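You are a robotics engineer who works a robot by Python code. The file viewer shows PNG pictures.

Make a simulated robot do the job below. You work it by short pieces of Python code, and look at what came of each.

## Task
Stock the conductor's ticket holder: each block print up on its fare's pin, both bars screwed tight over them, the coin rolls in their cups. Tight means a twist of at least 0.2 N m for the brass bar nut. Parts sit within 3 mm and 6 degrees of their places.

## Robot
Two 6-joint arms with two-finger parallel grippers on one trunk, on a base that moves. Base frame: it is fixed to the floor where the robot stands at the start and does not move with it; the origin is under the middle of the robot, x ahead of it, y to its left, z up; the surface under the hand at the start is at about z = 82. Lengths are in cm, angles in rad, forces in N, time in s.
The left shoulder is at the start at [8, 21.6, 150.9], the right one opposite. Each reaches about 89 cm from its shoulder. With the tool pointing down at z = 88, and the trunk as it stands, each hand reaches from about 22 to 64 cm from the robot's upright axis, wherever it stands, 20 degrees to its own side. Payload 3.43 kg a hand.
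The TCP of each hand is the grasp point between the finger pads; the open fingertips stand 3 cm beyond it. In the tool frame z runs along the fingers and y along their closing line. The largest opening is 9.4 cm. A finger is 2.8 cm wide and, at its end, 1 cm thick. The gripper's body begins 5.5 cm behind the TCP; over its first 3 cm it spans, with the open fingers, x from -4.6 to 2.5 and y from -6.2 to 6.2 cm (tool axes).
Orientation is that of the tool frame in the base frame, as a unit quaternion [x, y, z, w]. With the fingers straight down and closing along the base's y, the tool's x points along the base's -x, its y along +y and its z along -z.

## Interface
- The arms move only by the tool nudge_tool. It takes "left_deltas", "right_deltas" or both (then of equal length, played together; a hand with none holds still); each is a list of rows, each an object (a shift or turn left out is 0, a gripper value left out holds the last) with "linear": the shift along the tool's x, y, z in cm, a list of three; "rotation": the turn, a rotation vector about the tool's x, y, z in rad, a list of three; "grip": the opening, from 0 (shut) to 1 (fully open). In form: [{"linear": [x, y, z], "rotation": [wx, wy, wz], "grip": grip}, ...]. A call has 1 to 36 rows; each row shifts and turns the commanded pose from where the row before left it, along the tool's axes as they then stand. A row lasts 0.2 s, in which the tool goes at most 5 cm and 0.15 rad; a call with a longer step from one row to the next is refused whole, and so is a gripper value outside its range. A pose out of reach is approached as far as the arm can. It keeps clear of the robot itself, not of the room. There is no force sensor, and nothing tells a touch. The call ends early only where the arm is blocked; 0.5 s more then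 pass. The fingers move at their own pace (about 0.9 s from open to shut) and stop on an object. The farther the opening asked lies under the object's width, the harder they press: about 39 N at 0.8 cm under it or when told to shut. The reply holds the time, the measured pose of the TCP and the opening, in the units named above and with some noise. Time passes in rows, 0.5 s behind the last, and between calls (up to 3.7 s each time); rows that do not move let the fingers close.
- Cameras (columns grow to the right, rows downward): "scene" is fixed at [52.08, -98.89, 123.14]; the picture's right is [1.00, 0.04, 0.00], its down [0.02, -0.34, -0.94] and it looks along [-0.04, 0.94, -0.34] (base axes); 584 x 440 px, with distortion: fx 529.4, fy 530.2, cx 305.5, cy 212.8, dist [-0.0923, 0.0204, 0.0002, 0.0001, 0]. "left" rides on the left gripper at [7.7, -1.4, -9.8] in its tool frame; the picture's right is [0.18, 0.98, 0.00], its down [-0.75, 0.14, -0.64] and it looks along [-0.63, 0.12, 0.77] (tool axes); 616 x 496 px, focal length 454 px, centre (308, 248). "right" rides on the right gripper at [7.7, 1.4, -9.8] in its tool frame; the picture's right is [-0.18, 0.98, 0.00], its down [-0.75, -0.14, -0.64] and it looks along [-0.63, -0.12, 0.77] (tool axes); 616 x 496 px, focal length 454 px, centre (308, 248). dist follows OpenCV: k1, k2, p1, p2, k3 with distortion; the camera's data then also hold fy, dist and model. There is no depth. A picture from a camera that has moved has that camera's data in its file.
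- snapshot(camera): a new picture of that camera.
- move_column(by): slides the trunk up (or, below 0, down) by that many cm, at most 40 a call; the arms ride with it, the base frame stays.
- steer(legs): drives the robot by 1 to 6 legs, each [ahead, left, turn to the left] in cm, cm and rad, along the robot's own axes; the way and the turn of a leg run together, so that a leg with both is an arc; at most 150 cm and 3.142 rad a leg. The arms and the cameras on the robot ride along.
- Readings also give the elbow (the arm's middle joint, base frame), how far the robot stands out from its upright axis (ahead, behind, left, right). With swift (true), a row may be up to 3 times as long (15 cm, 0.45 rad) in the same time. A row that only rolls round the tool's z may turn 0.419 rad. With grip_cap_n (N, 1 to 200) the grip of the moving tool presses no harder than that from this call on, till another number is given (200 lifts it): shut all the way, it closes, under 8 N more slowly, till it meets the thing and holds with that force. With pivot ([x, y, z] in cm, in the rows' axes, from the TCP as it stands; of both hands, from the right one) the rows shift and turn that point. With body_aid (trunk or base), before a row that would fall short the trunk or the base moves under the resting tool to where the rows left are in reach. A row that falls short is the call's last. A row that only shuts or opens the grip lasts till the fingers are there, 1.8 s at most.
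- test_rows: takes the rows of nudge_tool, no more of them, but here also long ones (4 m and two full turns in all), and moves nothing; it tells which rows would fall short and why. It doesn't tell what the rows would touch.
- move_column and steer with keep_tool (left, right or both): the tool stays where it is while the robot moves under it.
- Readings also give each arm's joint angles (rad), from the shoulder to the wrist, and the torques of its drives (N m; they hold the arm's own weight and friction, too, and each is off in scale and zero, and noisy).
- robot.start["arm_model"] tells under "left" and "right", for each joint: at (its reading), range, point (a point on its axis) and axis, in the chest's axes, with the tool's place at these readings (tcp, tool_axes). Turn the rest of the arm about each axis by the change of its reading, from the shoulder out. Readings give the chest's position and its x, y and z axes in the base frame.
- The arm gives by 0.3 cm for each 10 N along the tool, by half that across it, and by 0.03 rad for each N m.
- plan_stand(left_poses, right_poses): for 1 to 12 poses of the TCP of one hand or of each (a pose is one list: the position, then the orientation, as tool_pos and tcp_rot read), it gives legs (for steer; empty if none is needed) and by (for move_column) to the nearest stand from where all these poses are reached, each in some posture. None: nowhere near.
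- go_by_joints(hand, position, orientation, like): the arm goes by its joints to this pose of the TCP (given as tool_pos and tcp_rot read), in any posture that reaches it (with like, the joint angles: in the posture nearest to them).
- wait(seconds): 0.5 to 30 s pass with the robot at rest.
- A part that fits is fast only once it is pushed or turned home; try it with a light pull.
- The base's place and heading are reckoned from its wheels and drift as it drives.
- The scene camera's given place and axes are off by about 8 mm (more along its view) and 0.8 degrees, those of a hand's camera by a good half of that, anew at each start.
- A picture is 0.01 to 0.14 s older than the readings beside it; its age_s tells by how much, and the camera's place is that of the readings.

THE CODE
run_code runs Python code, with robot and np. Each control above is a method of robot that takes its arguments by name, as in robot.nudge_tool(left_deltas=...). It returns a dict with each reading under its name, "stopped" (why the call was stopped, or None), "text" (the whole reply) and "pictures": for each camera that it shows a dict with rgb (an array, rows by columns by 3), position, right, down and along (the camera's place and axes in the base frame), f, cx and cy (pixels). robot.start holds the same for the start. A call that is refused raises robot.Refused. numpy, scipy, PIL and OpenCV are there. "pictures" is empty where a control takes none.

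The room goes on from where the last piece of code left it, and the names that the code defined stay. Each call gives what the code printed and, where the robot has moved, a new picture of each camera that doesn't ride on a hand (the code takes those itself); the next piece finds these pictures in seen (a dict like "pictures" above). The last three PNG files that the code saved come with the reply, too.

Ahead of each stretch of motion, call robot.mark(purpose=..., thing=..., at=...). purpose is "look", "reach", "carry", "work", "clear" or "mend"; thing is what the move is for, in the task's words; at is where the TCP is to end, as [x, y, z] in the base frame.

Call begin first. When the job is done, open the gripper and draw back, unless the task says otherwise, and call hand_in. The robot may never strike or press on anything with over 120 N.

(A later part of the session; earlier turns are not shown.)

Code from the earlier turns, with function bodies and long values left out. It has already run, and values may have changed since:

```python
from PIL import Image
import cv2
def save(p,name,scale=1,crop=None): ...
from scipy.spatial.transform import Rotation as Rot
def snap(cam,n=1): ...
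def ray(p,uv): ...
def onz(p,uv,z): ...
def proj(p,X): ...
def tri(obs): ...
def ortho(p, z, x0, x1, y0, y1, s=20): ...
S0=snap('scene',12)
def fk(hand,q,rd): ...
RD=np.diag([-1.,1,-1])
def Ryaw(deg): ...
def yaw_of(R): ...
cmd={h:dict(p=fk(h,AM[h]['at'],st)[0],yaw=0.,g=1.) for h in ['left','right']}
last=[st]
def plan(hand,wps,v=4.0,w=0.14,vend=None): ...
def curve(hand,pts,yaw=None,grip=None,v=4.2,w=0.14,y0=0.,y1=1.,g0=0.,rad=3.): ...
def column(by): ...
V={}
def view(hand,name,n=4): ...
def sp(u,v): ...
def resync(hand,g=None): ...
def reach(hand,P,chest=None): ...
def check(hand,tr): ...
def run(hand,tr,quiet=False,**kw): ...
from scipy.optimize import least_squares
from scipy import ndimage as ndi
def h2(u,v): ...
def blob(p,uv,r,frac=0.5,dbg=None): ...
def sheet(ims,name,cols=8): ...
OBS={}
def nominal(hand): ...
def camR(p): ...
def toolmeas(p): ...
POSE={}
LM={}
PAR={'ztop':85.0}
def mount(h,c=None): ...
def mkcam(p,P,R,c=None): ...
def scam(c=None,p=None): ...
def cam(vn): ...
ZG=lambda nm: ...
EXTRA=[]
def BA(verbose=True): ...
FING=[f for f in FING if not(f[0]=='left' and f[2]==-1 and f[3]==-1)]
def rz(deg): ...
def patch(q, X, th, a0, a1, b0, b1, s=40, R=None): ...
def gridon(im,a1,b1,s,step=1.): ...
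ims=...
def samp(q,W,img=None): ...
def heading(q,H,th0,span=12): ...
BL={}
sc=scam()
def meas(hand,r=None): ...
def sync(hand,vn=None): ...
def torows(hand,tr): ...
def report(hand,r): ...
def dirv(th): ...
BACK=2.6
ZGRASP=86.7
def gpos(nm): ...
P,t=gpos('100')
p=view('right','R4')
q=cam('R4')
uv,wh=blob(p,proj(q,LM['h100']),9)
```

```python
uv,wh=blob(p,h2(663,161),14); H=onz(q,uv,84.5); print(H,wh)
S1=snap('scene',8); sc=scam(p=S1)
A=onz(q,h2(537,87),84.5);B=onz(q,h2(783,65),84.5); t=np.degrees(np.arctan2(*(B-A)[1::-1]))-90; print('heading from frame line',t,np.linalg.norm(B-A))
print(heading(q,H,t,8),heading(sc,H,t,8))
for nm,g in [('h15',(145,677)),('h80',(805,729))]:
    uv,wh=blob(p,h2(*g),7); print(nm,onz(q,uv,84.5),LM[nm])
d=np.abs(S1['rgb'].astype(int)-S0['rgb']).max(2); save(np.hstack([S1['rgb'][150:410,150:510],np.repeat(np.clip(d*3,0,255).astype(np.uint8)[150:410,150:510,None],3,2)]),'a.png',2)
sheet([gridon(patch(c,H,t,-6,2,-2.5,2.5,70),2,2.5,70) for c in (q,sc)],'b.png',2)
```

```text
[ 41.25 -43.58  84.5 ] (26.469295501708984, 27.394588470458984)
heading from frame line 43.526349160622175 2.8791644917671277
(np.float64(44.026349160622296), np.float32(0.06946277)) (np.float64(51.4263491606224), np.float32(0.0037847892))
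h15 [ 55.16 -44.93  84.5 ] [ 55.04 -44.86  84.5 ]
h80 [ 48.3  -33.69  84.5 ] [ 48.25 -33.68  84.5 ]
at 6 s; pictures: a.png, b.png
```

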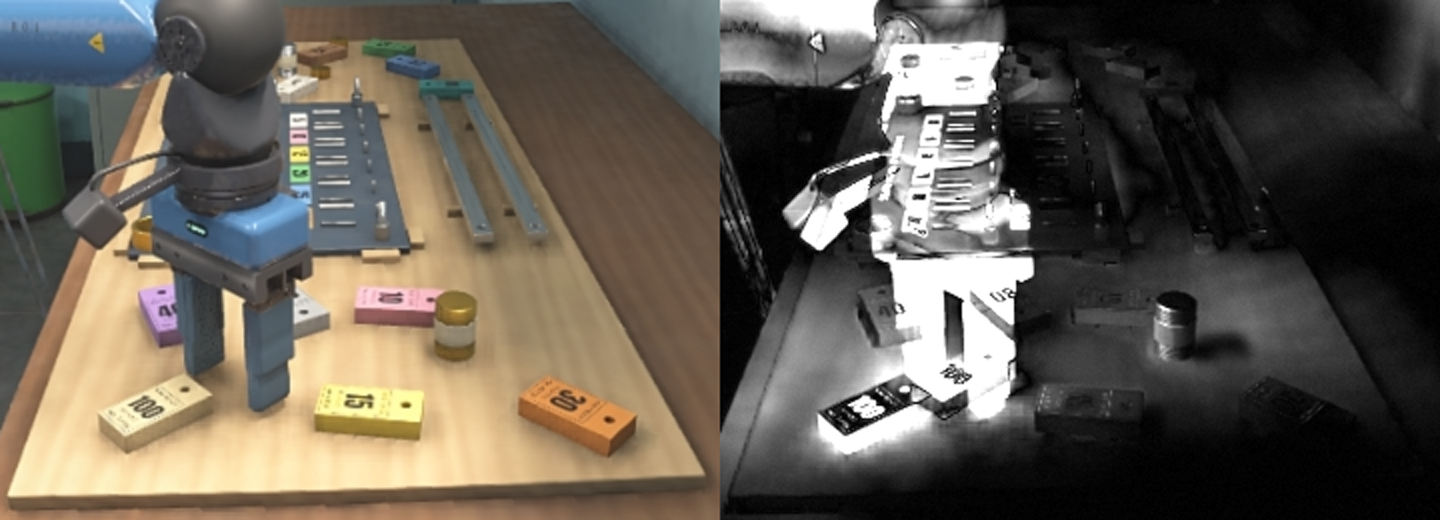

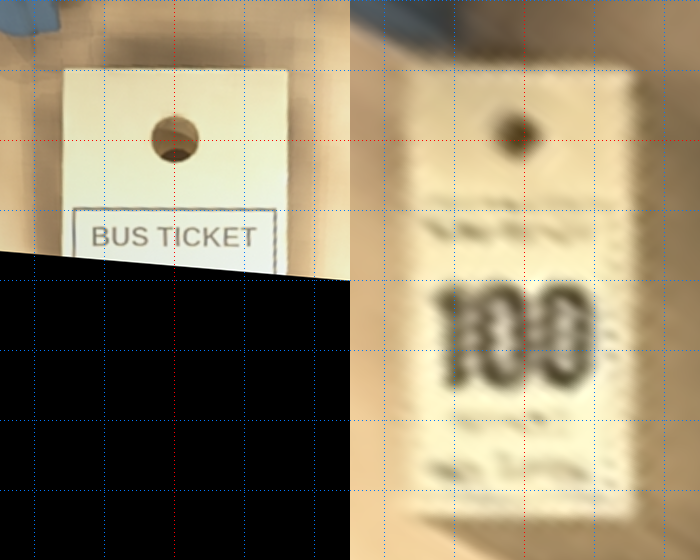

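```python
OBS['R4','h15']=(blob(p,h2(145,677),7)[0],.3); OBS['R4','h80']=(blob(p,h2(805,729),7)[0],.3)
BL['100']=(H,43.8); P,t=gpos('100')
robot.mark(purpose='mend',thing='ticket block 100',at=P.tolist())
run('right',curve('right',[P+5.3*dirv(t)+[0,0,.3],P],yaw=t,y1=.3,rad=.4,v=3))
p=view('right','R5'); save(p,'a.png',2)
def inhand(q,uv,zt):
    # point on the tool-frame plane z=zt seen at uv, in the tool frame
    d=q['R'].T@ray(q,uv)[0]; o=q['R'].T@(q['position']-q['P']); return o+d*(zt-o[2])/d[2]
q=cam('R5'); uv,wh=blob(p,proj(q,H),10); print(uv,proj(q,H),onz(q,uv,84.5),q['P'],inhand(q,uv,q['P'][2]-84.5))
```

```text
right t 7.4 stop None cmd [ 39.37 -45.38  86.7 ] 43.8 err [-0.31 -0.23  0.17] rot [-0.06 -0.21  0.27] gap 4.95 chest 142.95
   q [0.66, 0.099, 0.0, 1.593, 0.002, -1.688, -1.429] tq [1.46, 12.07, 1.65, 6.09, -0.19, -0.09, 0.12]
[330.56 275.12] [328.54 271.8 ] [ 41.33 -43.43  84.5 ] [ 39.09 -45.62  86.83] [-3.13  0.02  2.33]
at 7 s; pictures: scene, a.png
```

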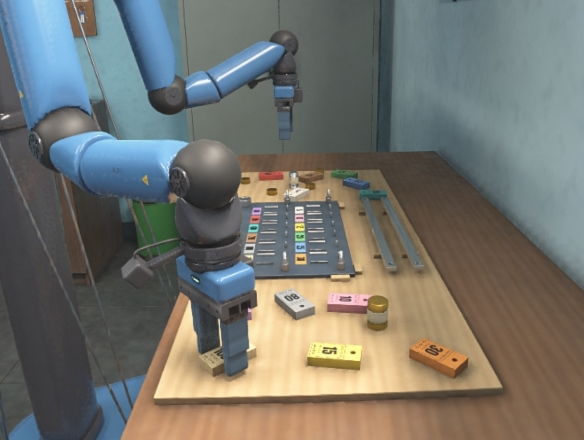

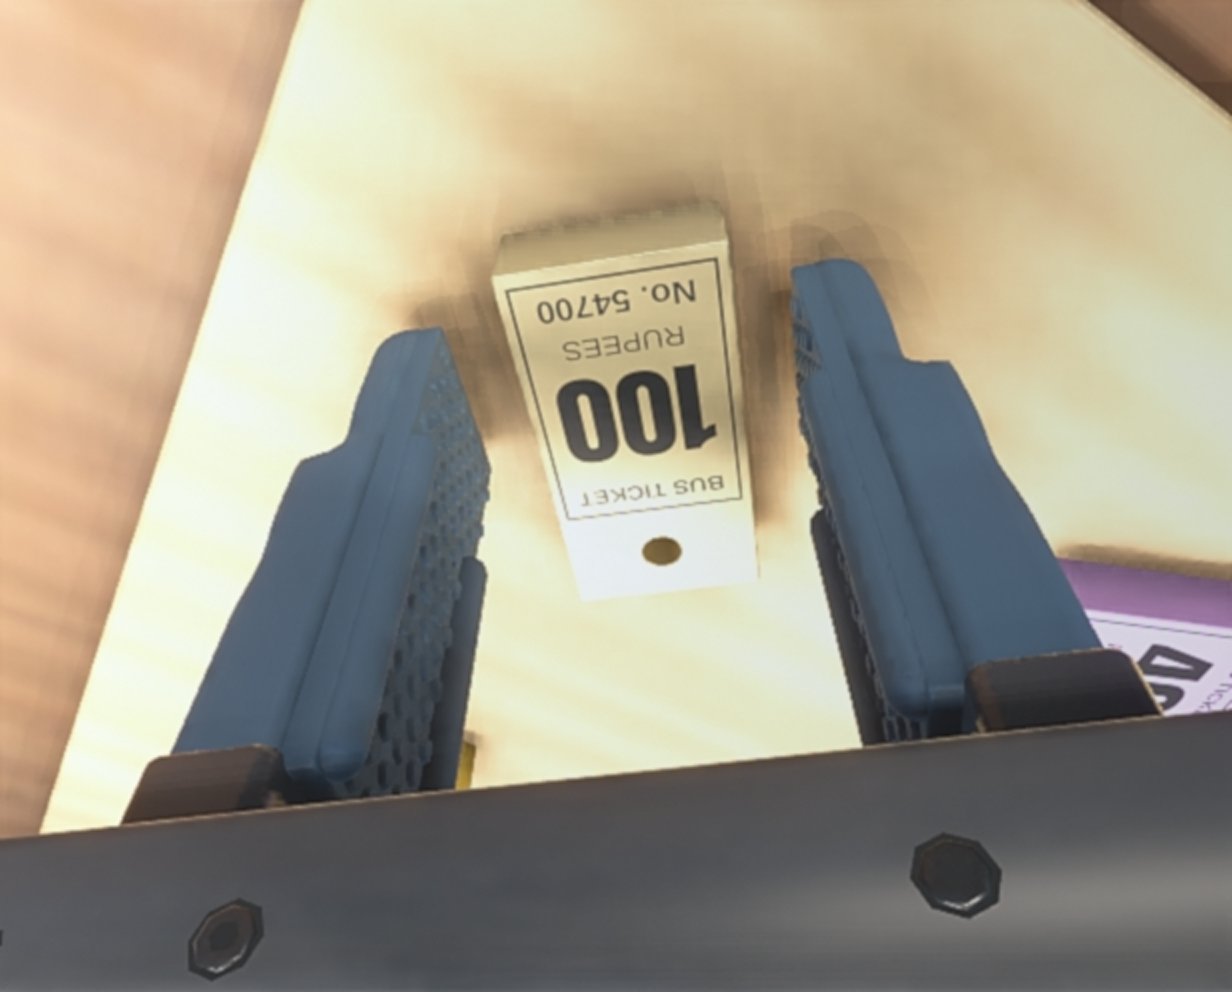

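```python
def grip(hand,g): c=cmd[hand]; return [(c['p'].copy(),c['yaw'],g)]
def seq(hand,*parts):
    """chain path builders, each starting where the one before ends"""
    c0=cmd[hand]; tr=[]
    for f in parts:
        t=f(); tr+=t; cmd[hand]=dict(p=t[-1][0].copy(),yaw=t[-1][1],g=t[-1][2])
    cmd[hand]=c0; return tr
robot.mark(purpose='reach',thing='ticket block 100',at=cmd['right']['p'].tolist())
run('right',grip('right',0.25))
p=view('right','R6'); q=cam('R6'); uv,wh=blob(p,uv,9); print(uv,inhand(q,uv,q['P'][2]-84.5),q['P'])
robot.mark(purpose='carry',thing='ticket block 100',at=[41.2,-16.2,87.4])
c=cmd['right']['p']
run('right',curve('right',[c+[0,0,6],[39.5,-27,95]],yaw=20,y0=.15))
p=view('right','R7'); save(p,'a.png',2); print(blob(p,uv,9))
```

```text
right t 8.9 stop None cmd [ 39.37 -45.38  86.7 ] 43.8 err [-0.29 -0.21  0.15] rot [-0.16 -0.12  0.29] gap 3.1 chest 142.95
   q [0.658, 0.099, 0.0, 1.592, 0.0, -1.688, -1.428] tq [2.2, 12.9, 1.73, 5.71, -0.17, -0.03, 0.1]
[330.29 275.91] [-3.13  0.01  2.31] [ 39.1  -45.6   86.81]
right t 10.8 stop None cmd [ 39.5 -27.   95. ] 20.0 err [ 0.07 -0.14  0.02] rot [0.01 0.24 0.26] gap 3.1 chest 142.95
   q [0.173, -0.063, 0.0, 2.035, -0.002, -1.976, -0.527] tq [2.61, 9.58, 1.73, 5.7, -0.03, 0.08, 0.04]
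(array([330.2 , 276.02]), (13.974334716796875, 19.493175506591797))
at 11 s; pictures: scene, a.png
```

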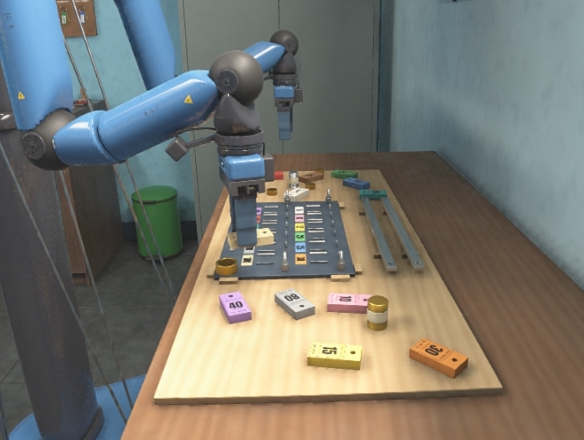

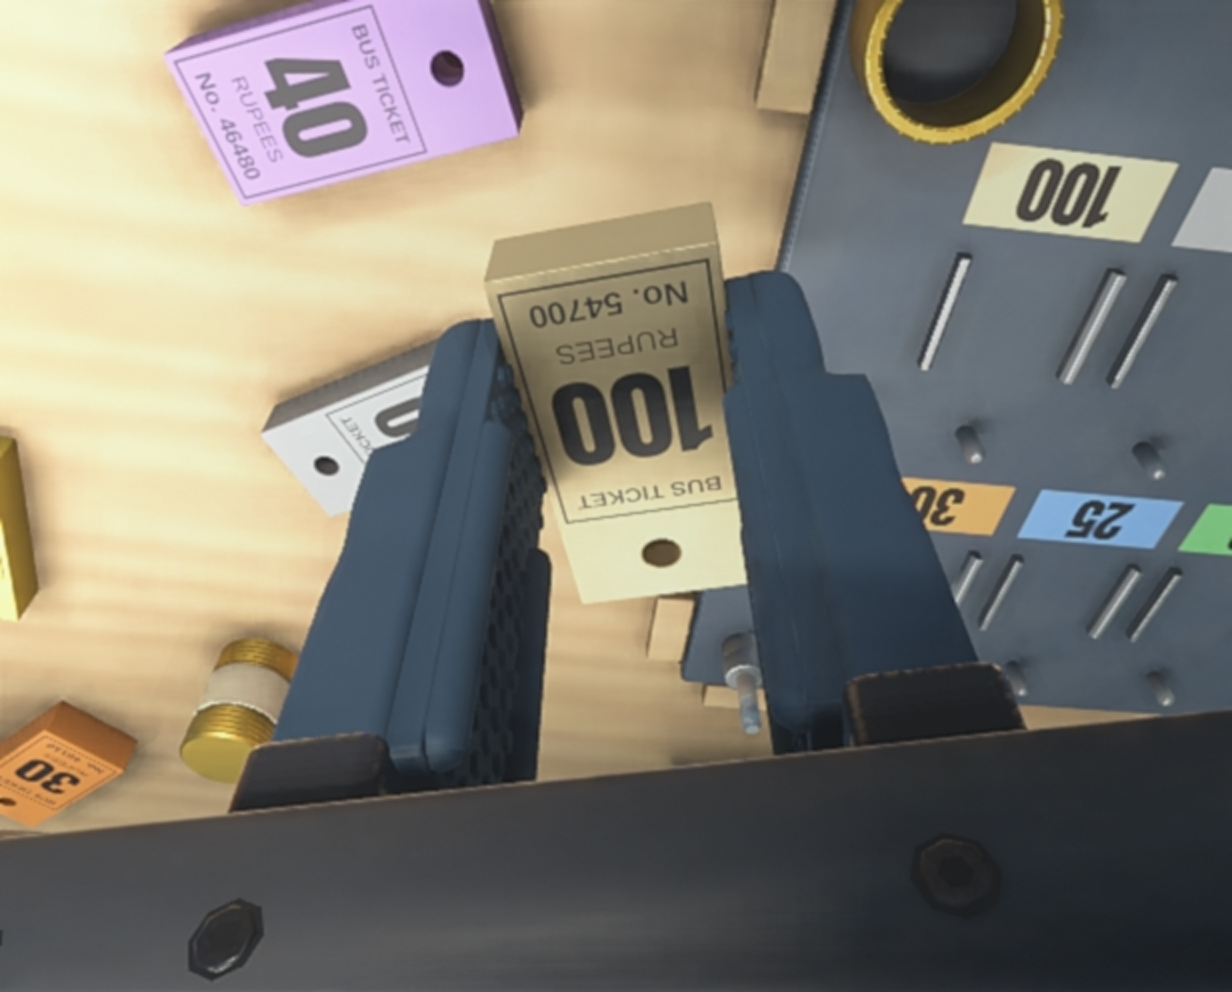

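```python
def edgepts(p,A,B,w=2.5,n=None,lo=.12,hi=.88):
    A=np.array(A,float);B=np.array(B,float); L=np.linalg.norm(B-A); d=(B-A)/L; nr=np.array([-d[1],d[0]]); n=n or int(max(6,L*.7))
    s=np.arange(-w-1,w+1.01,.125); T=np.linspace(lo,hi,n); G=A+T[:,None,None]*(B-A)+s[None,:,None]*nr
    a=cv2.remap(p['rgb'].astype(np.float32),G[...,0].astype(np.float32),G[...,1].astype(np.float32),cv2.INTER_CUBIC)
    g=np.abs(ndi.gaussian_filter1d(a.mean(2),5,axis=1,order=1))+.5*np.linalg.norm(ndi.gaussian_filter1d(a-a.mean(2,keepdims=True),5,axis=1,order=1),axis=2); g[:,:8]=0;g[:,-8:]=0
    out=[];st=[]
    for i in range(n):
        k=g[i].argmax(); ww=np.clip(g[i]-.6*g[i,k],0,None)*(np.abs(np.arange(len(s))-k)<14); out.append(A+T[i]*(B-A)+nr*((ww@s)/(ww.sum()+1e-9))); st.append(g[i,k])
    return np.array(out),np.array(st)
def fitline(P):
    vx,vy,x,y=cv2.fitLine(P.astype(np.float32),cv2.DIST_HUBER,.3,.001,.001).ravel(); l=np.array([vy,-vx,vx*y-vy*x],float); return l,np.abs(P@l[:2]+l[2])
def quad(p,C,w=2.5):
    C=np.array(C,float)
    for it in range(2):
        ls=[];es=[]
        for i in range(4):
            P,s=edgepts(p,C[i],C[(i+1)%4],w if it==0 else 1.5); l,e=fitline(P); ls.append(l); es.append(np.percentile(e,80))
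        C=np.array([(lambda x:x[:2]/x[2])(np.cross(ls[i-1],ls[i])) for i in range(4)])
    return C,np.array(es)
ROWS=[['40','50','60','70','80','100'],['5','10','15','20','25','30']]
SLOT={f:(r,k) for r in (0,1) for k,f in enumerate(ROWS[r])}
PAR.update(hx=43.7,hy=-3.7,hth=3.7,zpl=83.6,pitch=5.0,drow=9.6,la=2.,lb=4.4,alab=-6.8,zpin=85.,bs=17.,zstud=87.3)
def hpt(a,b,z,par=None):
    par=par or PAR; c,s=np.cos(np.radians(par['hth'])),np.sin(np.radians(par['hth'])); return np.array([par['hx']+a*c-b*s,par['hy']+a*s+b*c,z])
def hmodel(nm,par=None):
    par=par or PAR
    if nm[0]=='L':
        f,i=nm[1:].split('_'); r,k=SLOT[f]; sa,sb=[(-1,-1),(-1,1),(1,1),(1,-1)][int(i)]
        return hpt(r*par['drow']+par['alab']+sa*par['la']/2,(2.5-k)*par['pitch']+sb*par['lb']/2,par['zpl'],par)
    if nm[0]=='P': r,k=SLOT[nm[1:]]; return hpt(r*par['drow'],(2.5-k)*par['pitch'],par['zpin'],par)
    if nm[0]=='Q': r,k=SLOT[nm[1:]]; return hpt(r*par['drow'],(2.5-k)*par['pitch'],par['zpl'],par)
    if nm[0]=='T': return hpt(int(nm[1])*par['drow'],par['bs']*(1 if nm[2]=='l' else -1),par['zstud'],par)
P0=dict(PAR)
EXTRA[:]=[lambda X,par:[(X[l]-hmodel(l,par))/.01 for l in X if l[0] in 'LPQT'],lambda X,par:[(par[k]-P0[k])/3 for k in P0]]
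def addlabel(vn,f,C,sig=.25):
    C,e=quad(V[vn],C); print(vn,f,e)
    for i in range(4): OBS[vn,f'L{f}_{i}']=(C[i],sig); LM.setdefault(f'L{f}_{i}',hmodel(f'L{f}_{i}'))
addlabel('R7','100',[h2(993,143),h2(1177,163),h2(1140,241),h2(963,224)])
addlabel('R7','25',[h2(1042,490),h2(1182,501),h2(1153,548),h2(1018,538)])
c8=lambda u,v:np.array([490+u/8-.44,160+v/8-.44])
addlabel('R2','25',[c8(555,838),c8(802,1003),c8(652,1106),c8(405,943)])
for i,g in [(0,(240,627)),(1,(510,808)),(2,(358,918))]: OBS['R2',f'L30_{i}']=(c8(*g),.5)
for i,g in [(0,(843,1032)),(2,(918,1275)),(3,(692,1130))]: OBS['R2',f'L20_{i}']=(c8(*g),.5)
OBS['R2','L100_2']=(c8(928,88),.5)
OBS['R2','T0r']=(c8(364,625),.5); OBS['R2','P100']=(c8(563,686),.6); OBS['R2','P80']=(c8(876,903),.6)
OBS['R7','h40']=(blob(V['R7'],h2(447,68),9)[0],.25); OBS['R7','h80']=(blob(V['R7'],h2(326,465),6)[0],.25)
FING+=[]
save(V['R7'],'a.png',8,(460,195,616,365)); save(V['R7'],'b.png',8,(340,300,400,380)); save(V['R3'],'c.png',8,(540,265,616,360))
```

```text
R7 100 [0.13 0.01 0.13 0.02]
R7 25 [0.09 0.03 0.1  0.04]
R2 25 [0.02 0.02 0.1  0.05]
at 11 s; pictures: a.png, b.png, c.png
```

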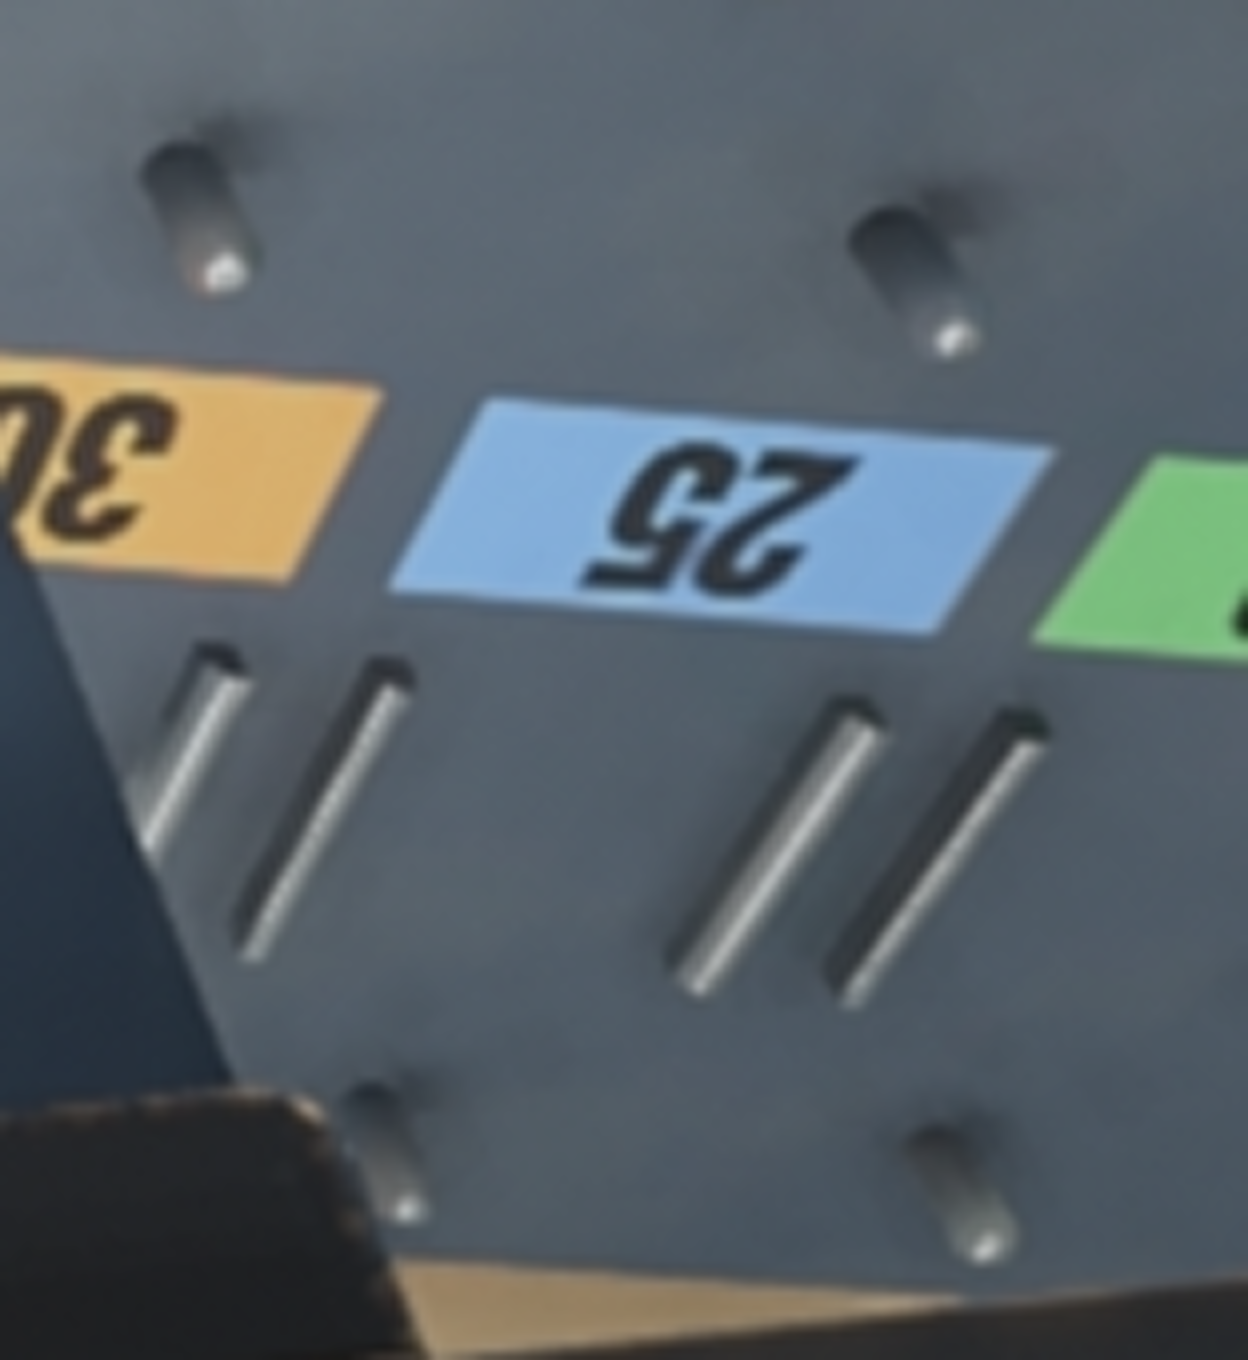

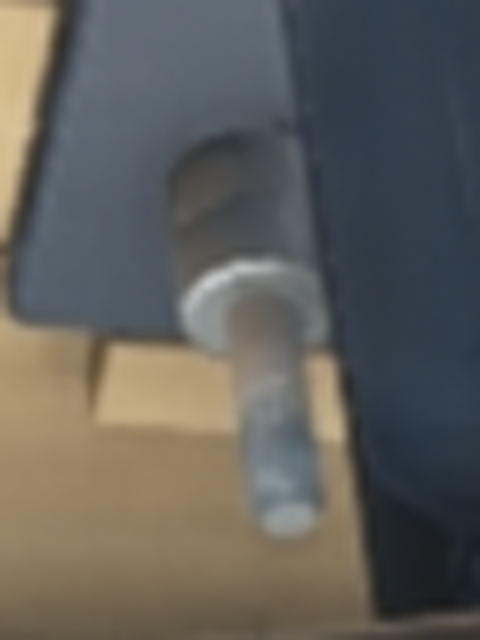

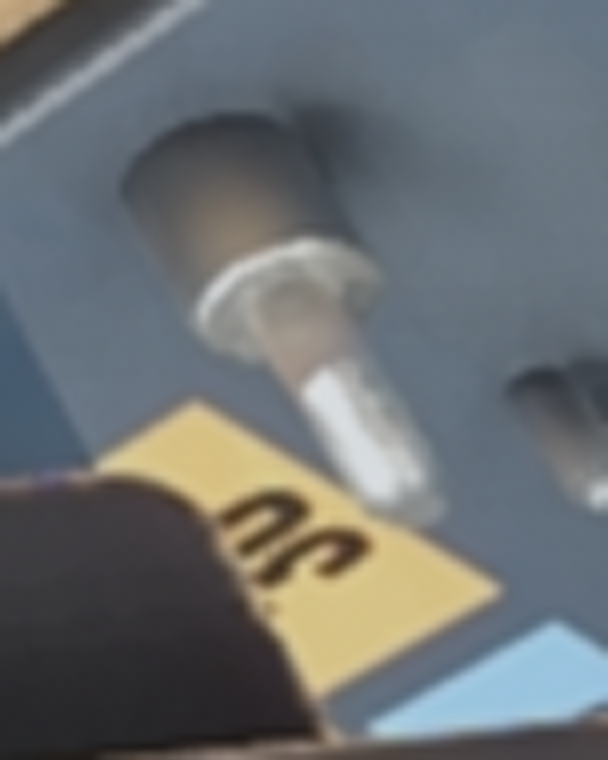

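```python
def cc(x0,y0,k): return lambda u,v:np.array([x0+(u+.5)/k-.5,y0+(v+.5)/k-.5])
c=cc(460,195,8)
for nm,g,s in [('P100',(224,273),.5),('P80',(952,339),.5),('P30',(406,1211),.5),('P25',(986,1248),.5),('Q100',(182,177),.6),('Q80',(893,243),.6),('Q30',(373,1106),.7),('Q25',(936,1150),.7),('L30_1',(386,389),.4),('L30_2',(288,584),.4),('L20_0',(1157,453),.4),('L20_3',(1029,642),.4)]: OBS['R7',nm]=(c(*g),s)
OBS['R7','T1r']=(cc(340,300,8)(288,519),.5)
c=cc(540,265,8)
for nm,g,s in [('T0r',(410,505),.8),('L30_0',(198,398),.4),('L30_1',(505,589),.4),('L25_0',(556,619),.4)]: OBS['R3',nm]=(c(*g),s)
OBS['R2','Q100']=(c8(524,618),.7);OBS['R2','Q80']=(c8(828,835),.7)
c=cc(200,180,7)
for nm,g,s in [('T0r',(592,503),.7),('T1r',(987,497),.7),('T0l',(610,70),.8),('T1l',(901,65),.8),('L30_0',(666,591),.5),('L30_3',(747,590),.5),('L100_0',(287,600),.5),('L100_3',(366,598),.5),('L5_1',(665,186),.6),('L5_2',(724,185),.6),('L40_1',(375,194),.6),('L40_2',(432,192),.6)]: OBS['S0',nm]=(c(*g),s)
for v,l in OBS:
    if l[0] in 'LPQT': LM.setdefault(l,hmodel(l))
BA()
def overlay(vn,name,k=2,crop=None,extra=[]):
    q=cam(vn) if isinstance(vn,str) else vn; im=cv2.resize(q['rgb'],None,fx=k,fy=k,interpolation=cv2.INTER_CUBIC)
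    pt=lambda X:tuple(int(round(x*16)) for x in np.clip((proj(q,X)+.5)*k-.5,-9000,9000))
    for f in SLOT:
        if (hmodel('Q'+f)-q['position'])@q['along']<3: continue
        for i in range(4): cv2.circle(im,pt(hmodel(f'L{f}_{i}')),2*16,(255,0,0),-1,cv2.LINE_AA,4)
        cv2.line(im,pt(hmodel('Q'+f)),pt(hmodel('P'+f)),(255,0,0),1,cv2.LINE_AA,4)
    for t in ['T0r','T1r','T0l','T1l']:
        X=hmodel(t)
        if (X-q['position'])@q['along']>3: cv2.line(im,pt(X),pt([X[0],X[1],PAR['zpl']]),(255,0,0),1,cv2.LINE_AA,4)
    for X in extra: cv2.circle(im,pt(X),2*16,(0,255,0),-1,cv2.LINE_AA,4)
    if crop: im=im[crop[1]*k:crop[3]*k,crop[0]*k:crop[2]*k]
    Image.fromarray(im).save(name)
overlay('R7','a.png',4,(340,0,616,380))
```

```text
L0 6 rms 0.04 pose (array([-0.  ,  0.01,  0.01]), array([ 0.  , -0.01,  0.01])) []
L1 5 rms 0.02 pose (array([-0.02, -0.03, -0.01]), array([-0.01,  0.01, -0.01])) []
R0 3 rms 0.14 pose (array([ 0.02, -0.04,  0.02]), array([-0.03, -0.01,  0.  ])) []
R1 3 rms 0.13 pose (array([ 0.04, -0.01,  0.03]), array([-0.01, -0.03,  0.01])) []
R2 25 rms 6.21 pose (array([-0.01, -0.05,  0.02]), array([ 0.06,  0.08, -0.04])) [('L100_2', [33.4, 28.4])]
R3 10 rms 0.16 pose (array([-0.  ,  0.01,  0.03]), array([-0.  , -0.07,  0.04])) []
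R4 2 rms 0.06 pose (array([-0.02,  0.04, -0.03]), array([ 0.03,  0.02, -0.01])) []
R7 23 rms 21.06 pose (array([-0.01,  0.08, -0.09]), array([-0.06,  0.07,  0.02])) [('P80', [1.3, 0.6]), ('P30', [-72.1, -3.6]), ('P25', [-70.7, -3.0]), ('Q30', [-71.9, -4.6]), ('Q25', [-70.5, -4.9])]
S0 27 rms 0.28 pose None []
right [-0.14 -0.22  0.75] [ 0.12  0.   -0.1 ] 0.0045 +- [0.07 0.03 0.09] [0.12 0.11 0.08]
left [ 0.78 -0.15 -0.43] [-0.09 -0.27  0.21] -0.0026 +- [0.1  0.12 0.11] [0.29 0.41 0.16]
scene [ 0.14 -0.55 -0.58] [ 0.03 -0.21  0.98] -0.0 +- [0.18 0.19 0.21] [0.09 0.12 0.14]
[1.39 0.12] {'alab': np.float64(-6.622), 'bs': np.float64(16.738), 'drow': np.float64(9.201), 'hth': np.float64(3.748), 'hx': np.float64(43.821), 'hy': np.float64(-4.469), 'la': np.float64(1.851), 'lb': np.float64(4.231), 'pitch': np.float64(4.963), 'zpin': np.float64(85.078), 'zpl': np.float64(83.899), 'zstud': np.float64(87.151), 'ztop': np.float64(84.508)} cost 1281.5 331
at 11 s; pictures: a.png
```

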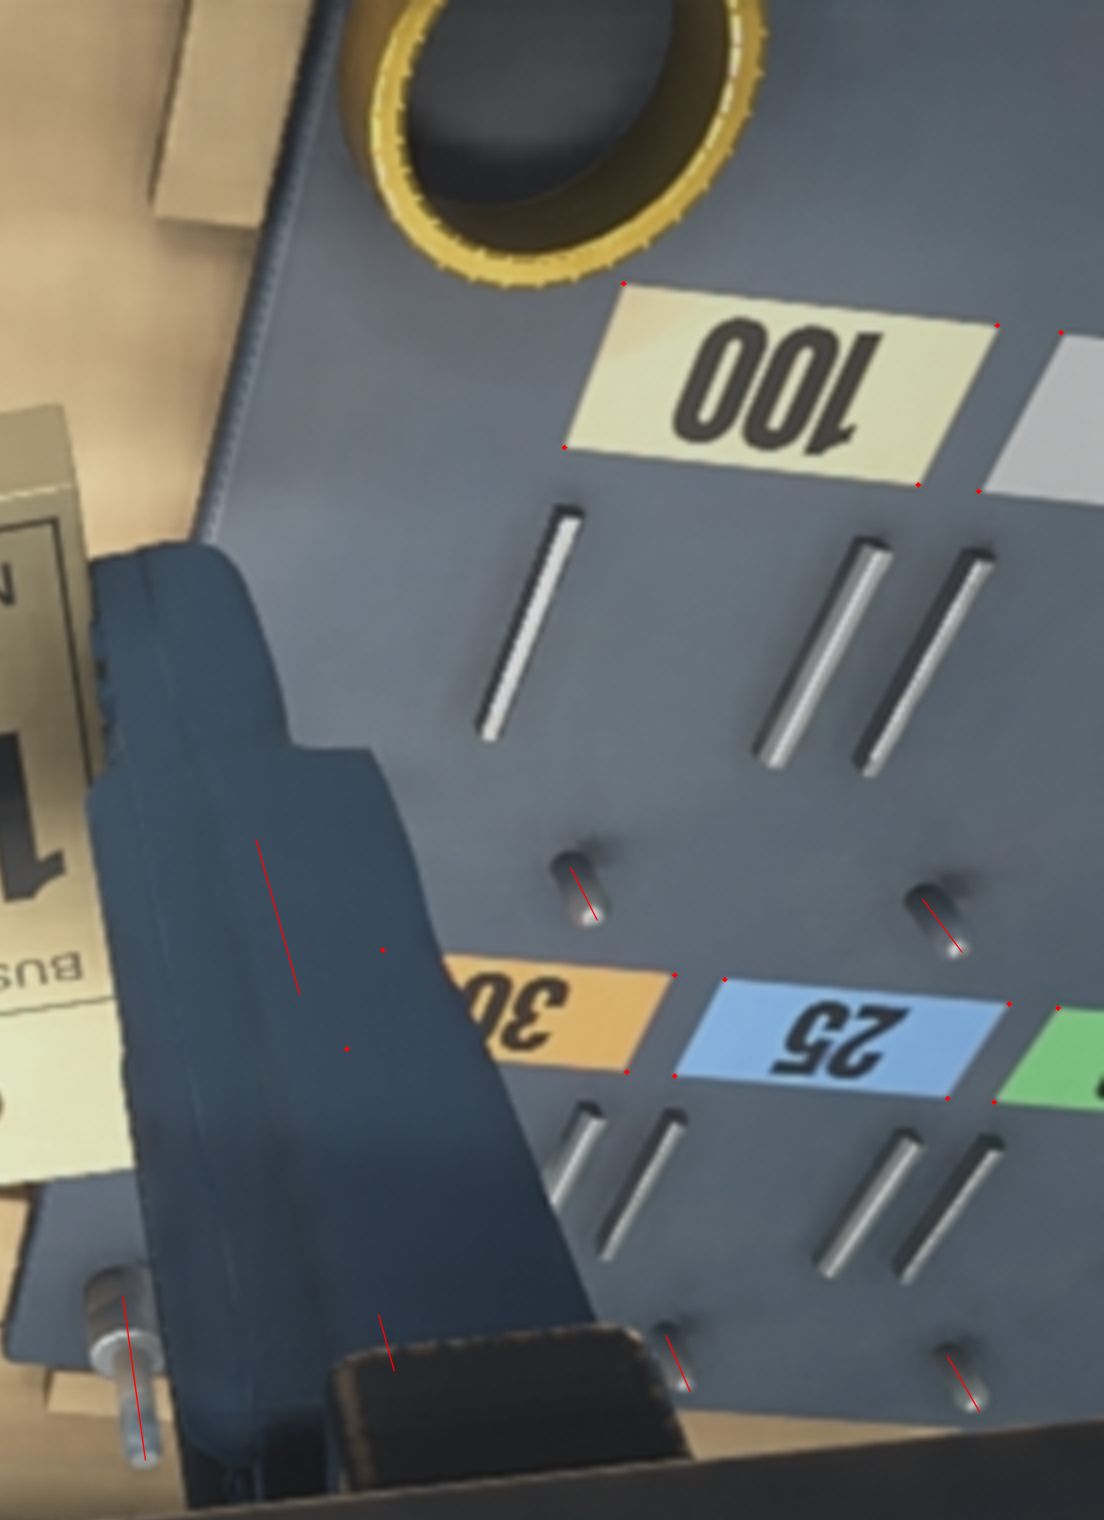

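```python
for a,b in [('P25','P20'),('Q25','Q20'),('P30','P25'),('Q30','Q25')]: OBS['R7',b]=OBS.pop(('R7',a))
OBS['R2','L100_3']=OBS.pop(('R2','L100_2'))
for v,l in OBS:
    if l[0] in 'LPQT': LM[l]=hmodel(l)
BA()
overlay('R7','a.png',4,(340,0,616,380))
print(hmodel('P100'))
def blockinhand(vn,uv0,zt=None):
    """pose of the held block from its hole and printed frame; tool frame"""
    p=V[vn]; q=mkcam(p,np.zeros(3),RD)  # camera in a level frame at the TCP: x ahead, y left, z up
    uv,wh=blob(p,uv0,9); g=p['rgb'].astype(np.float32).mean(2)
    H=onz(q,uv,-2.3 if zt is None else zt); th=heading(q,H,0,5)[0]
    segs=[((-5.18,-1.3),(-5.18,1.3)),((-.97,-1.3),(-.97,.9)),((-5.05,-1.43),(-1.1,-1.43)),((-5.05,1.43),(-3.6,1.43))]; pts=[]
    for A,B in segs:
        for t in np.linspace(0,1,14):
            M=np.array(A)*(1-t)+np.array(B)*t; n=np.array([1.,0]) if A[0]==B[0] else np.array([0,1.]); s=np.linspace(-.11,.11,45)
            W=np.c_[M+s[:,None]*n,0*s]@rz(th).T+H; val,u=samp(q,W,g); val=ndi.gaussian_filter1d(val,3); k=val.argmin()
            if 3<k<41 and min(val[0],val[-1])-val[k]>6: pts.append((u[k],n,M@n))
    U=np.array([a for a,_,_ in pts]);N=np.array([a for _,a,_ in pts]);D=np.array([a for _,_,a in pts])
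    def toblock(x,U):
        R=Rot.from_euler('zyx',x[3:6],degrees=True).as_matrix(); d=ray(q,U)@R; o=(q['position']-x[:3])@R; return (o+d*(-o[2]/d[:,2])[:,None])[:,:2]
    def res(x): return np.r_[((toblock(x,U)*N).sum(1)-D)/.015,toblock(x,uv)[0]/.006,x[4:6]/1.5]
    s=least_squares(res,np.r_[H,th,0,0],loss='soft_l1'); return s.x,len(pts),np.sqrt(np.mean(s.fun[:-4]**2))*.015,H,uv
print(blockinhand('R7',(330.2,276)),blockinhand('R6',(330.2,276)),cam('R6')['P'])
```

```text
L0 6 rms 0.05 pose (array([-0.01,  0.01,  0.01]), array([ 0.  , -0.01,  0.01])) []
L1 5 rms 0.02 pose (array([-0.  , -0.02, -0.  ]), array([-0.01,  0.01, -0.01])) []
R0 3 rms 0.11 pose (array([ 0.01, -0.03,  0.01]), array([-0.03, -0.01,  0.  ])) []
R1 3 rms 0.18 pose (array([ 0.03, -0.  ,  0.03]), array([-0.01, -0.03,  0.  ])) []
R2 25 rms 0.24 pose (array([-0.03, -0.06, -0.01]), array([ 0.01,  0.04, -0.03])) []
R3 10 rms 0.09 pose (array([0.01, 0.01, 0.03]), array([-0.03, -0.04,  0.04])) []
R4 2 rms 0.07 pose (array([ 0.01,  0.04, -0.02]), array([ 0.03,  0.02, -0.02])) []
R7 23 rms 0.29 pose (array([-0.01,  0.05, -0.07]), array([-0.  ,  0.02,  0.03])) []
S0 27 rms 0.24 pose None []
right [-0.11 -0.21  0.8 ] [-0.12 -0.02 -0.1 ] 0.0022 +- [0.07 0.03 0.09] [0.11 0.11 0.08]
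left [ 0.81 -0.18 -0.4 ] [-0.27 -0.21  0.2 ] -0.0026 +- [0.1  0.12 0.11] [0.29 0.4  0.16]
scene [ 0.1  -0.67 -0.48] [ 0.04 -0.16  0.95] 0.0 +- [0.18 0.19 0.21] [0.09 0.11 0.14]
[1.39 0.12] {'alab': np.float64(-6.62), 'bs': np.float64(16.756), 'drow': np.float64(9.183), 'hth': np.float64(3.62), 'hx': np.float64(43.856), 'hy': np.float64(-4.475), 'la': np.float64(1.846), 'lb': np.float64(4.235), 'pitch': np.float64(4.985), 'zpin': np.float64(85.079), 'zpl': np.float64(84.008), 'zstud': np.float64(87.254), 'ztop': np.float64(84.56)} cost 23.2 331
[ 44.64 -16.91  85.08]
(array([ 3.07,  0.01, -2.24,  0.32,  0.11,  0.32]), 56, np.float64(0.0040801779049119405), array([ 3.13,  0.01, -2.3 ]), array([330.2 , 276.02])) (array([ 3.06,  0.02, -2.23,  0.36,  0.12,  0.36]), 56, np.float64(0.004581720647632758), array([ 3.13,  0.01, -2.3 ]), array([330.29, 275.91])) [ 39.1  -45.6   86.81]
at 11 s; pictures: a.png
```

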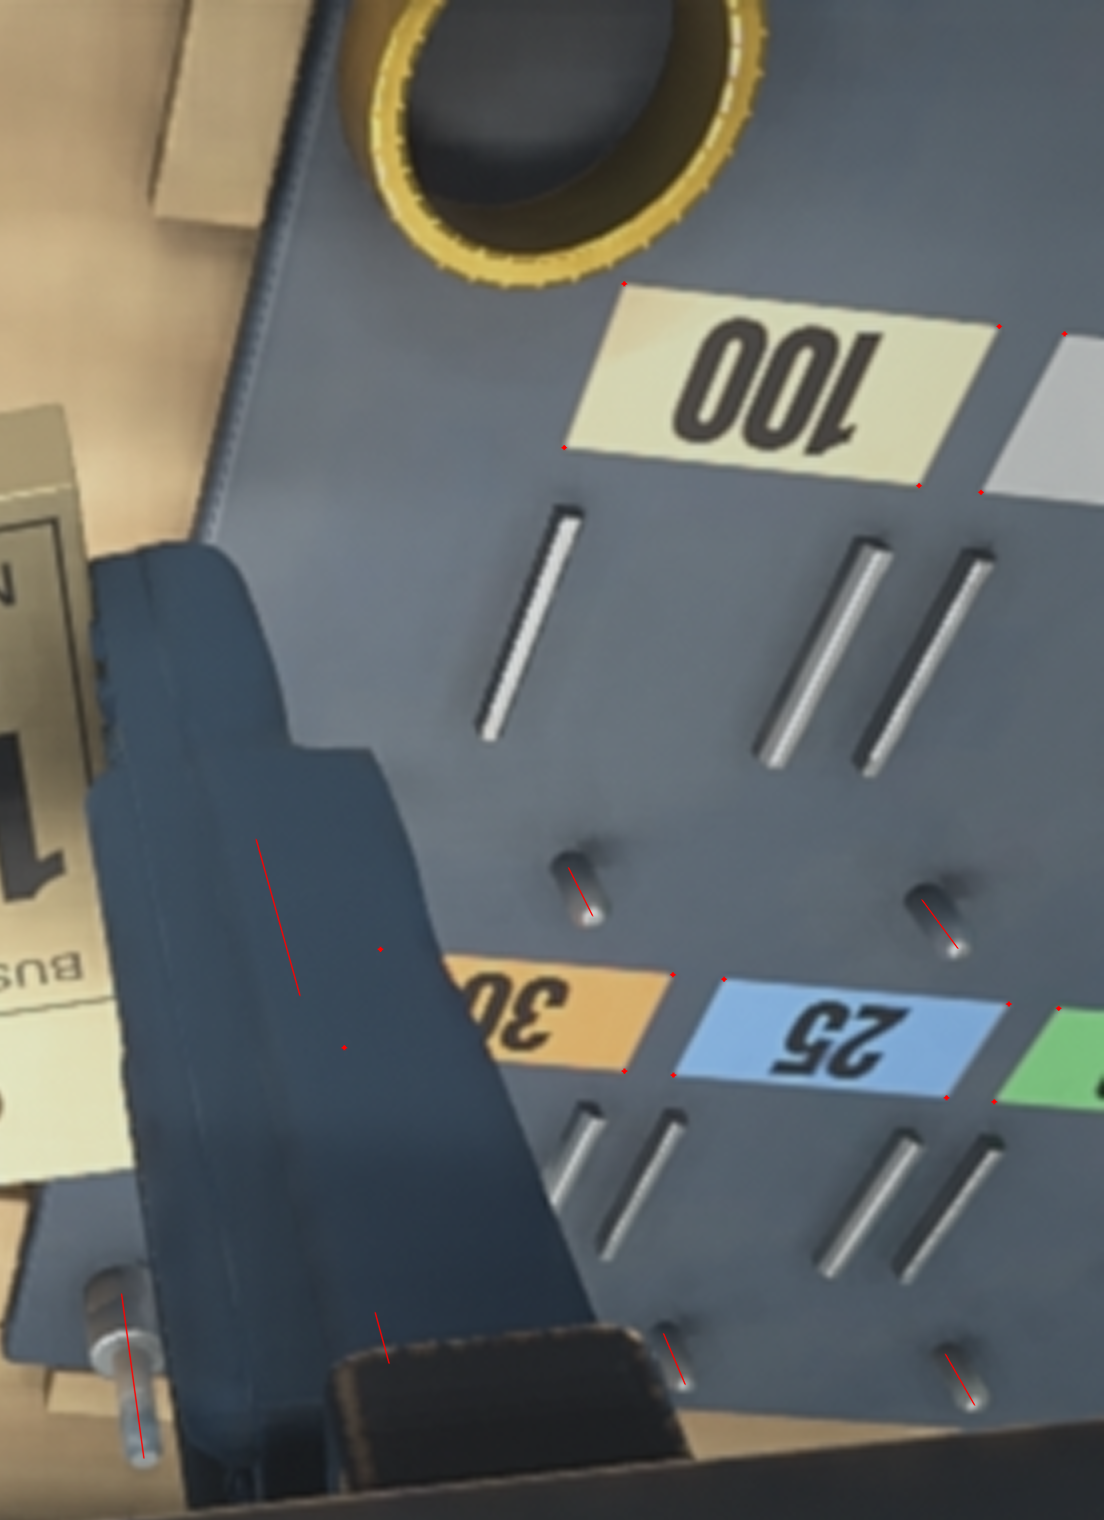

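```python
x=blockinhand('R7',(330.2,276))[0]; q0=mkcam(V['R7'],np.zeros(3),RD)
for uvb,b in [(h2(495,241),-1.6),(h2(711,203),1.6)]:
    zs=np.linspace(1,2,101); e=[np.linalg.norm(proj(q0,x[:3]+rz(x[3])@[-5.4,b,-z])-uvb) for z in zs]; print('thickness',zs[np.argmin(e)],min(e))
THK=1.45
def gripmask(q,gap,boxes=[]):
    m=np.zeros(q['rgb'].shape[:2],np.uint8); q0=mkcam(dict(hand=q['hand'],rgb=None),np.zeros(3),np.eye(3)); B=list(boxes)
    for s in (1,-1):
        B.append([(-1.6,1.6),(s*(gap/2-.1),s*(gap/2+1.35)),(.9,3.1)]); B.append([(-1.7,1.9),(s*(gap/2-.1),s*(gap/2+2.0)),(-5.5,1.3)])
    for b in B:
        C=np.array([[x,y,z] for x in b[0] for y in b[1] for z in b[2]]); cv2.fillConvexPoly(m,cv2.convexHull(proj(q0,C).astype(np.int32)),1)
    pl=[(0,410),(616,345),(616,496),(0,496)] if q['hand']=='right' else [(0,285),(616,350),(616,496),(0,496)]
    cv2.fillConvexPoly(m,np.array(pl,np.int32),1); return m
def locate(vn,boxes=[],name=None,w0=7):
    """refine the hand's pose from the holder's label edges"""
    p=V[vn]; P,R,_=toolmeas(p); d=np.zeros(6); gap=p['rd'][p['hand']+'_finger_gap']
    mk=lambda d:mkcam(p,P+d[:3],Rot.from_rotvec(d[3:]).as_matrix()@R)
    m=gripmask(mk(d),gap,boxes); img=p['rgb'].astype(np.float32)
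    for w in (w0,3,1.5):
        q=mk(d); O=[]
        for f in SLOT:
            C=np.array([hmodel(f'L{f}_{i}') for i in range(4)])
            if ((C-q['position'])@q['along']).min()<5: continue
            U=proj(q,C); cen=U.mean(0)
            if not(-100<cen[0]<716 and -60<cen[1]<450): continue
            for i in range(4):
                A,B=U[i],U[(i+1)%4]; pts,st=edgepts(p,A,B,w,n=14); dd=(B-A)/np.linalg.norm(B-A); nr=np.array([-dd[1],dd[0]]); nr*=np.sign(nr@(cen-A))
                for u,s,t in zip(pts,st,np.linspace(.12,.88,14)):
                    if not(w+2<u[0]<613-w and w+2<u[1]<490): continue
                    if m[int(u[1]),int(u[0])]: continue
                    ci=img[int(round(u[1]+2*nr[1])),int(round(u[0]+2*nr[0]))]; co=img[int(round(u[1]-2.5*nr[1])),int(round(u[0]-2.5*nr[0]))]
                    if ci.max()-co.max()<25 or co[0]>co[2]+8 or co.max()>215: continue
                    O.append((u,C[i],C[(i+1)%4],f,nr))
        if len(O)<12: print('too few edge points',len(O)); return cam(vn)
        U=np.array([o[0] for o in O]);A=np.array([o[1] for o in O]);B=np.array([o[2] for o in O]);NR=np.array([o[4] for o in O])
        def err(d):
            q=mk(d); a,b=proj(q,A),proj(q,B); t=(b-a)/np.linalg.norm(b-a,axis=1,keepdims=True); n=np.c_[-t[:,1],t[:,0]]; n*=np.sign((n*NR).sum(1))[:,None]; return ((U-a)*n).sum(1)
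        s=least_squares(lambda x:np.r_[(err(x[:6])-x[6])/.5,x[:6]/([.1]*3+[.002]*3),x[6]/.3],np.r_[d,0],loss='cauchy' if w<w0 else 'soft_l1',f_scale=1.5); d=s.x[:6]
    e=err(d)-s.x[6]; POSE[vn]=d; fs=[o[3] for o in O]
    print(vn,'edge pts',len(O),{f:fs.count(f) for f in set(fs)},'med err',np.median(np.abs(e)).round(2),'out',(np.abs(e)>.8).sum(),'shift',d[:3],d[3:]*57.3)
    return mk(d)
HELD=[[(-4.3,2.9),(-1.7,1.7),(2.1,3.9)]]
locate('R7',HELD)
def slotpose(f,x,zb):
    """TCP pose that puts the held block (x: in-hand pose) on pin f with its underside at height zb"""
    yaw=PAR['hth']-x[3]; P=hmodel('P'+f)-rz(yaw)@x[:3]; P[2]=zb+THK-x[2]; return P,yaw
P,yaw=slotpose('100',x,85.6); print(P,yaw); XH=x
robot.mark(purpose='carry',thing='ticket block 100',at=slotpose('100',x,84)[0].tolist())
run('right',curve('right',[P+[0,0,4],P],yaw=yaw,y1=.7,rad=2))
p=view('right','R8'); q=locate('R8',HELD); overlay('R8','a.png')
def holeerr(q,x,f):
    Rw=q['R']@RD; Hb=q['P']+Rw@(x[:3]+Rot.from_euler('zyx',x[3:6],degrees=True).apply([0,0,-THK])); e=Hb-hmodel('P'+f)
    return e,yaw_of(q['R'])+x[3]-PAR['hth']
print(holeerr(q,x,'100'),q['P']-cmd['right']['p'])
```

```text
thickness 1.35 1.5702973606334498
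thickness 1.26 0.4141251091967819
R7 edge pts 157 {'80': 18, '20': 18, '30': 9, '25': 56, '100': 56} med err 0.06 out 0 shift [-0.01  0.05 -0.07] [-0.01 -0.    0.04]
[ 41.58 -17.1   89.29] 3.3015892081629525
right t 12.2 stop None cmd [ 41.58 -17.1   89.29] 3.3 err [-0.23 -0.05  0.01] rot [ 0.08 -0.17  0.24] gap 3.1 chest 142.95
   q [-0.131, -0.056, 0.0, 1.847, 0.002, -1.789, 0.07] tq [2.41, 9.55, 1.46, 6.27, -0.11, -0.11, 0.09]
R8 edge pts 140 {'80': 36, '20': 36, '70': 10, '25': 16, '100': 42} med err 0.18 out 0 shift [ 0.01 -0.13 -0.03] [ 0.   -0.04 -0.05]
(array([-0.27, -0.15,  0.51]), np.float64(0.11801788969745042)) [-0.29 -0.17 -0.02]
at 12 s; pictures: scene, a.png
```

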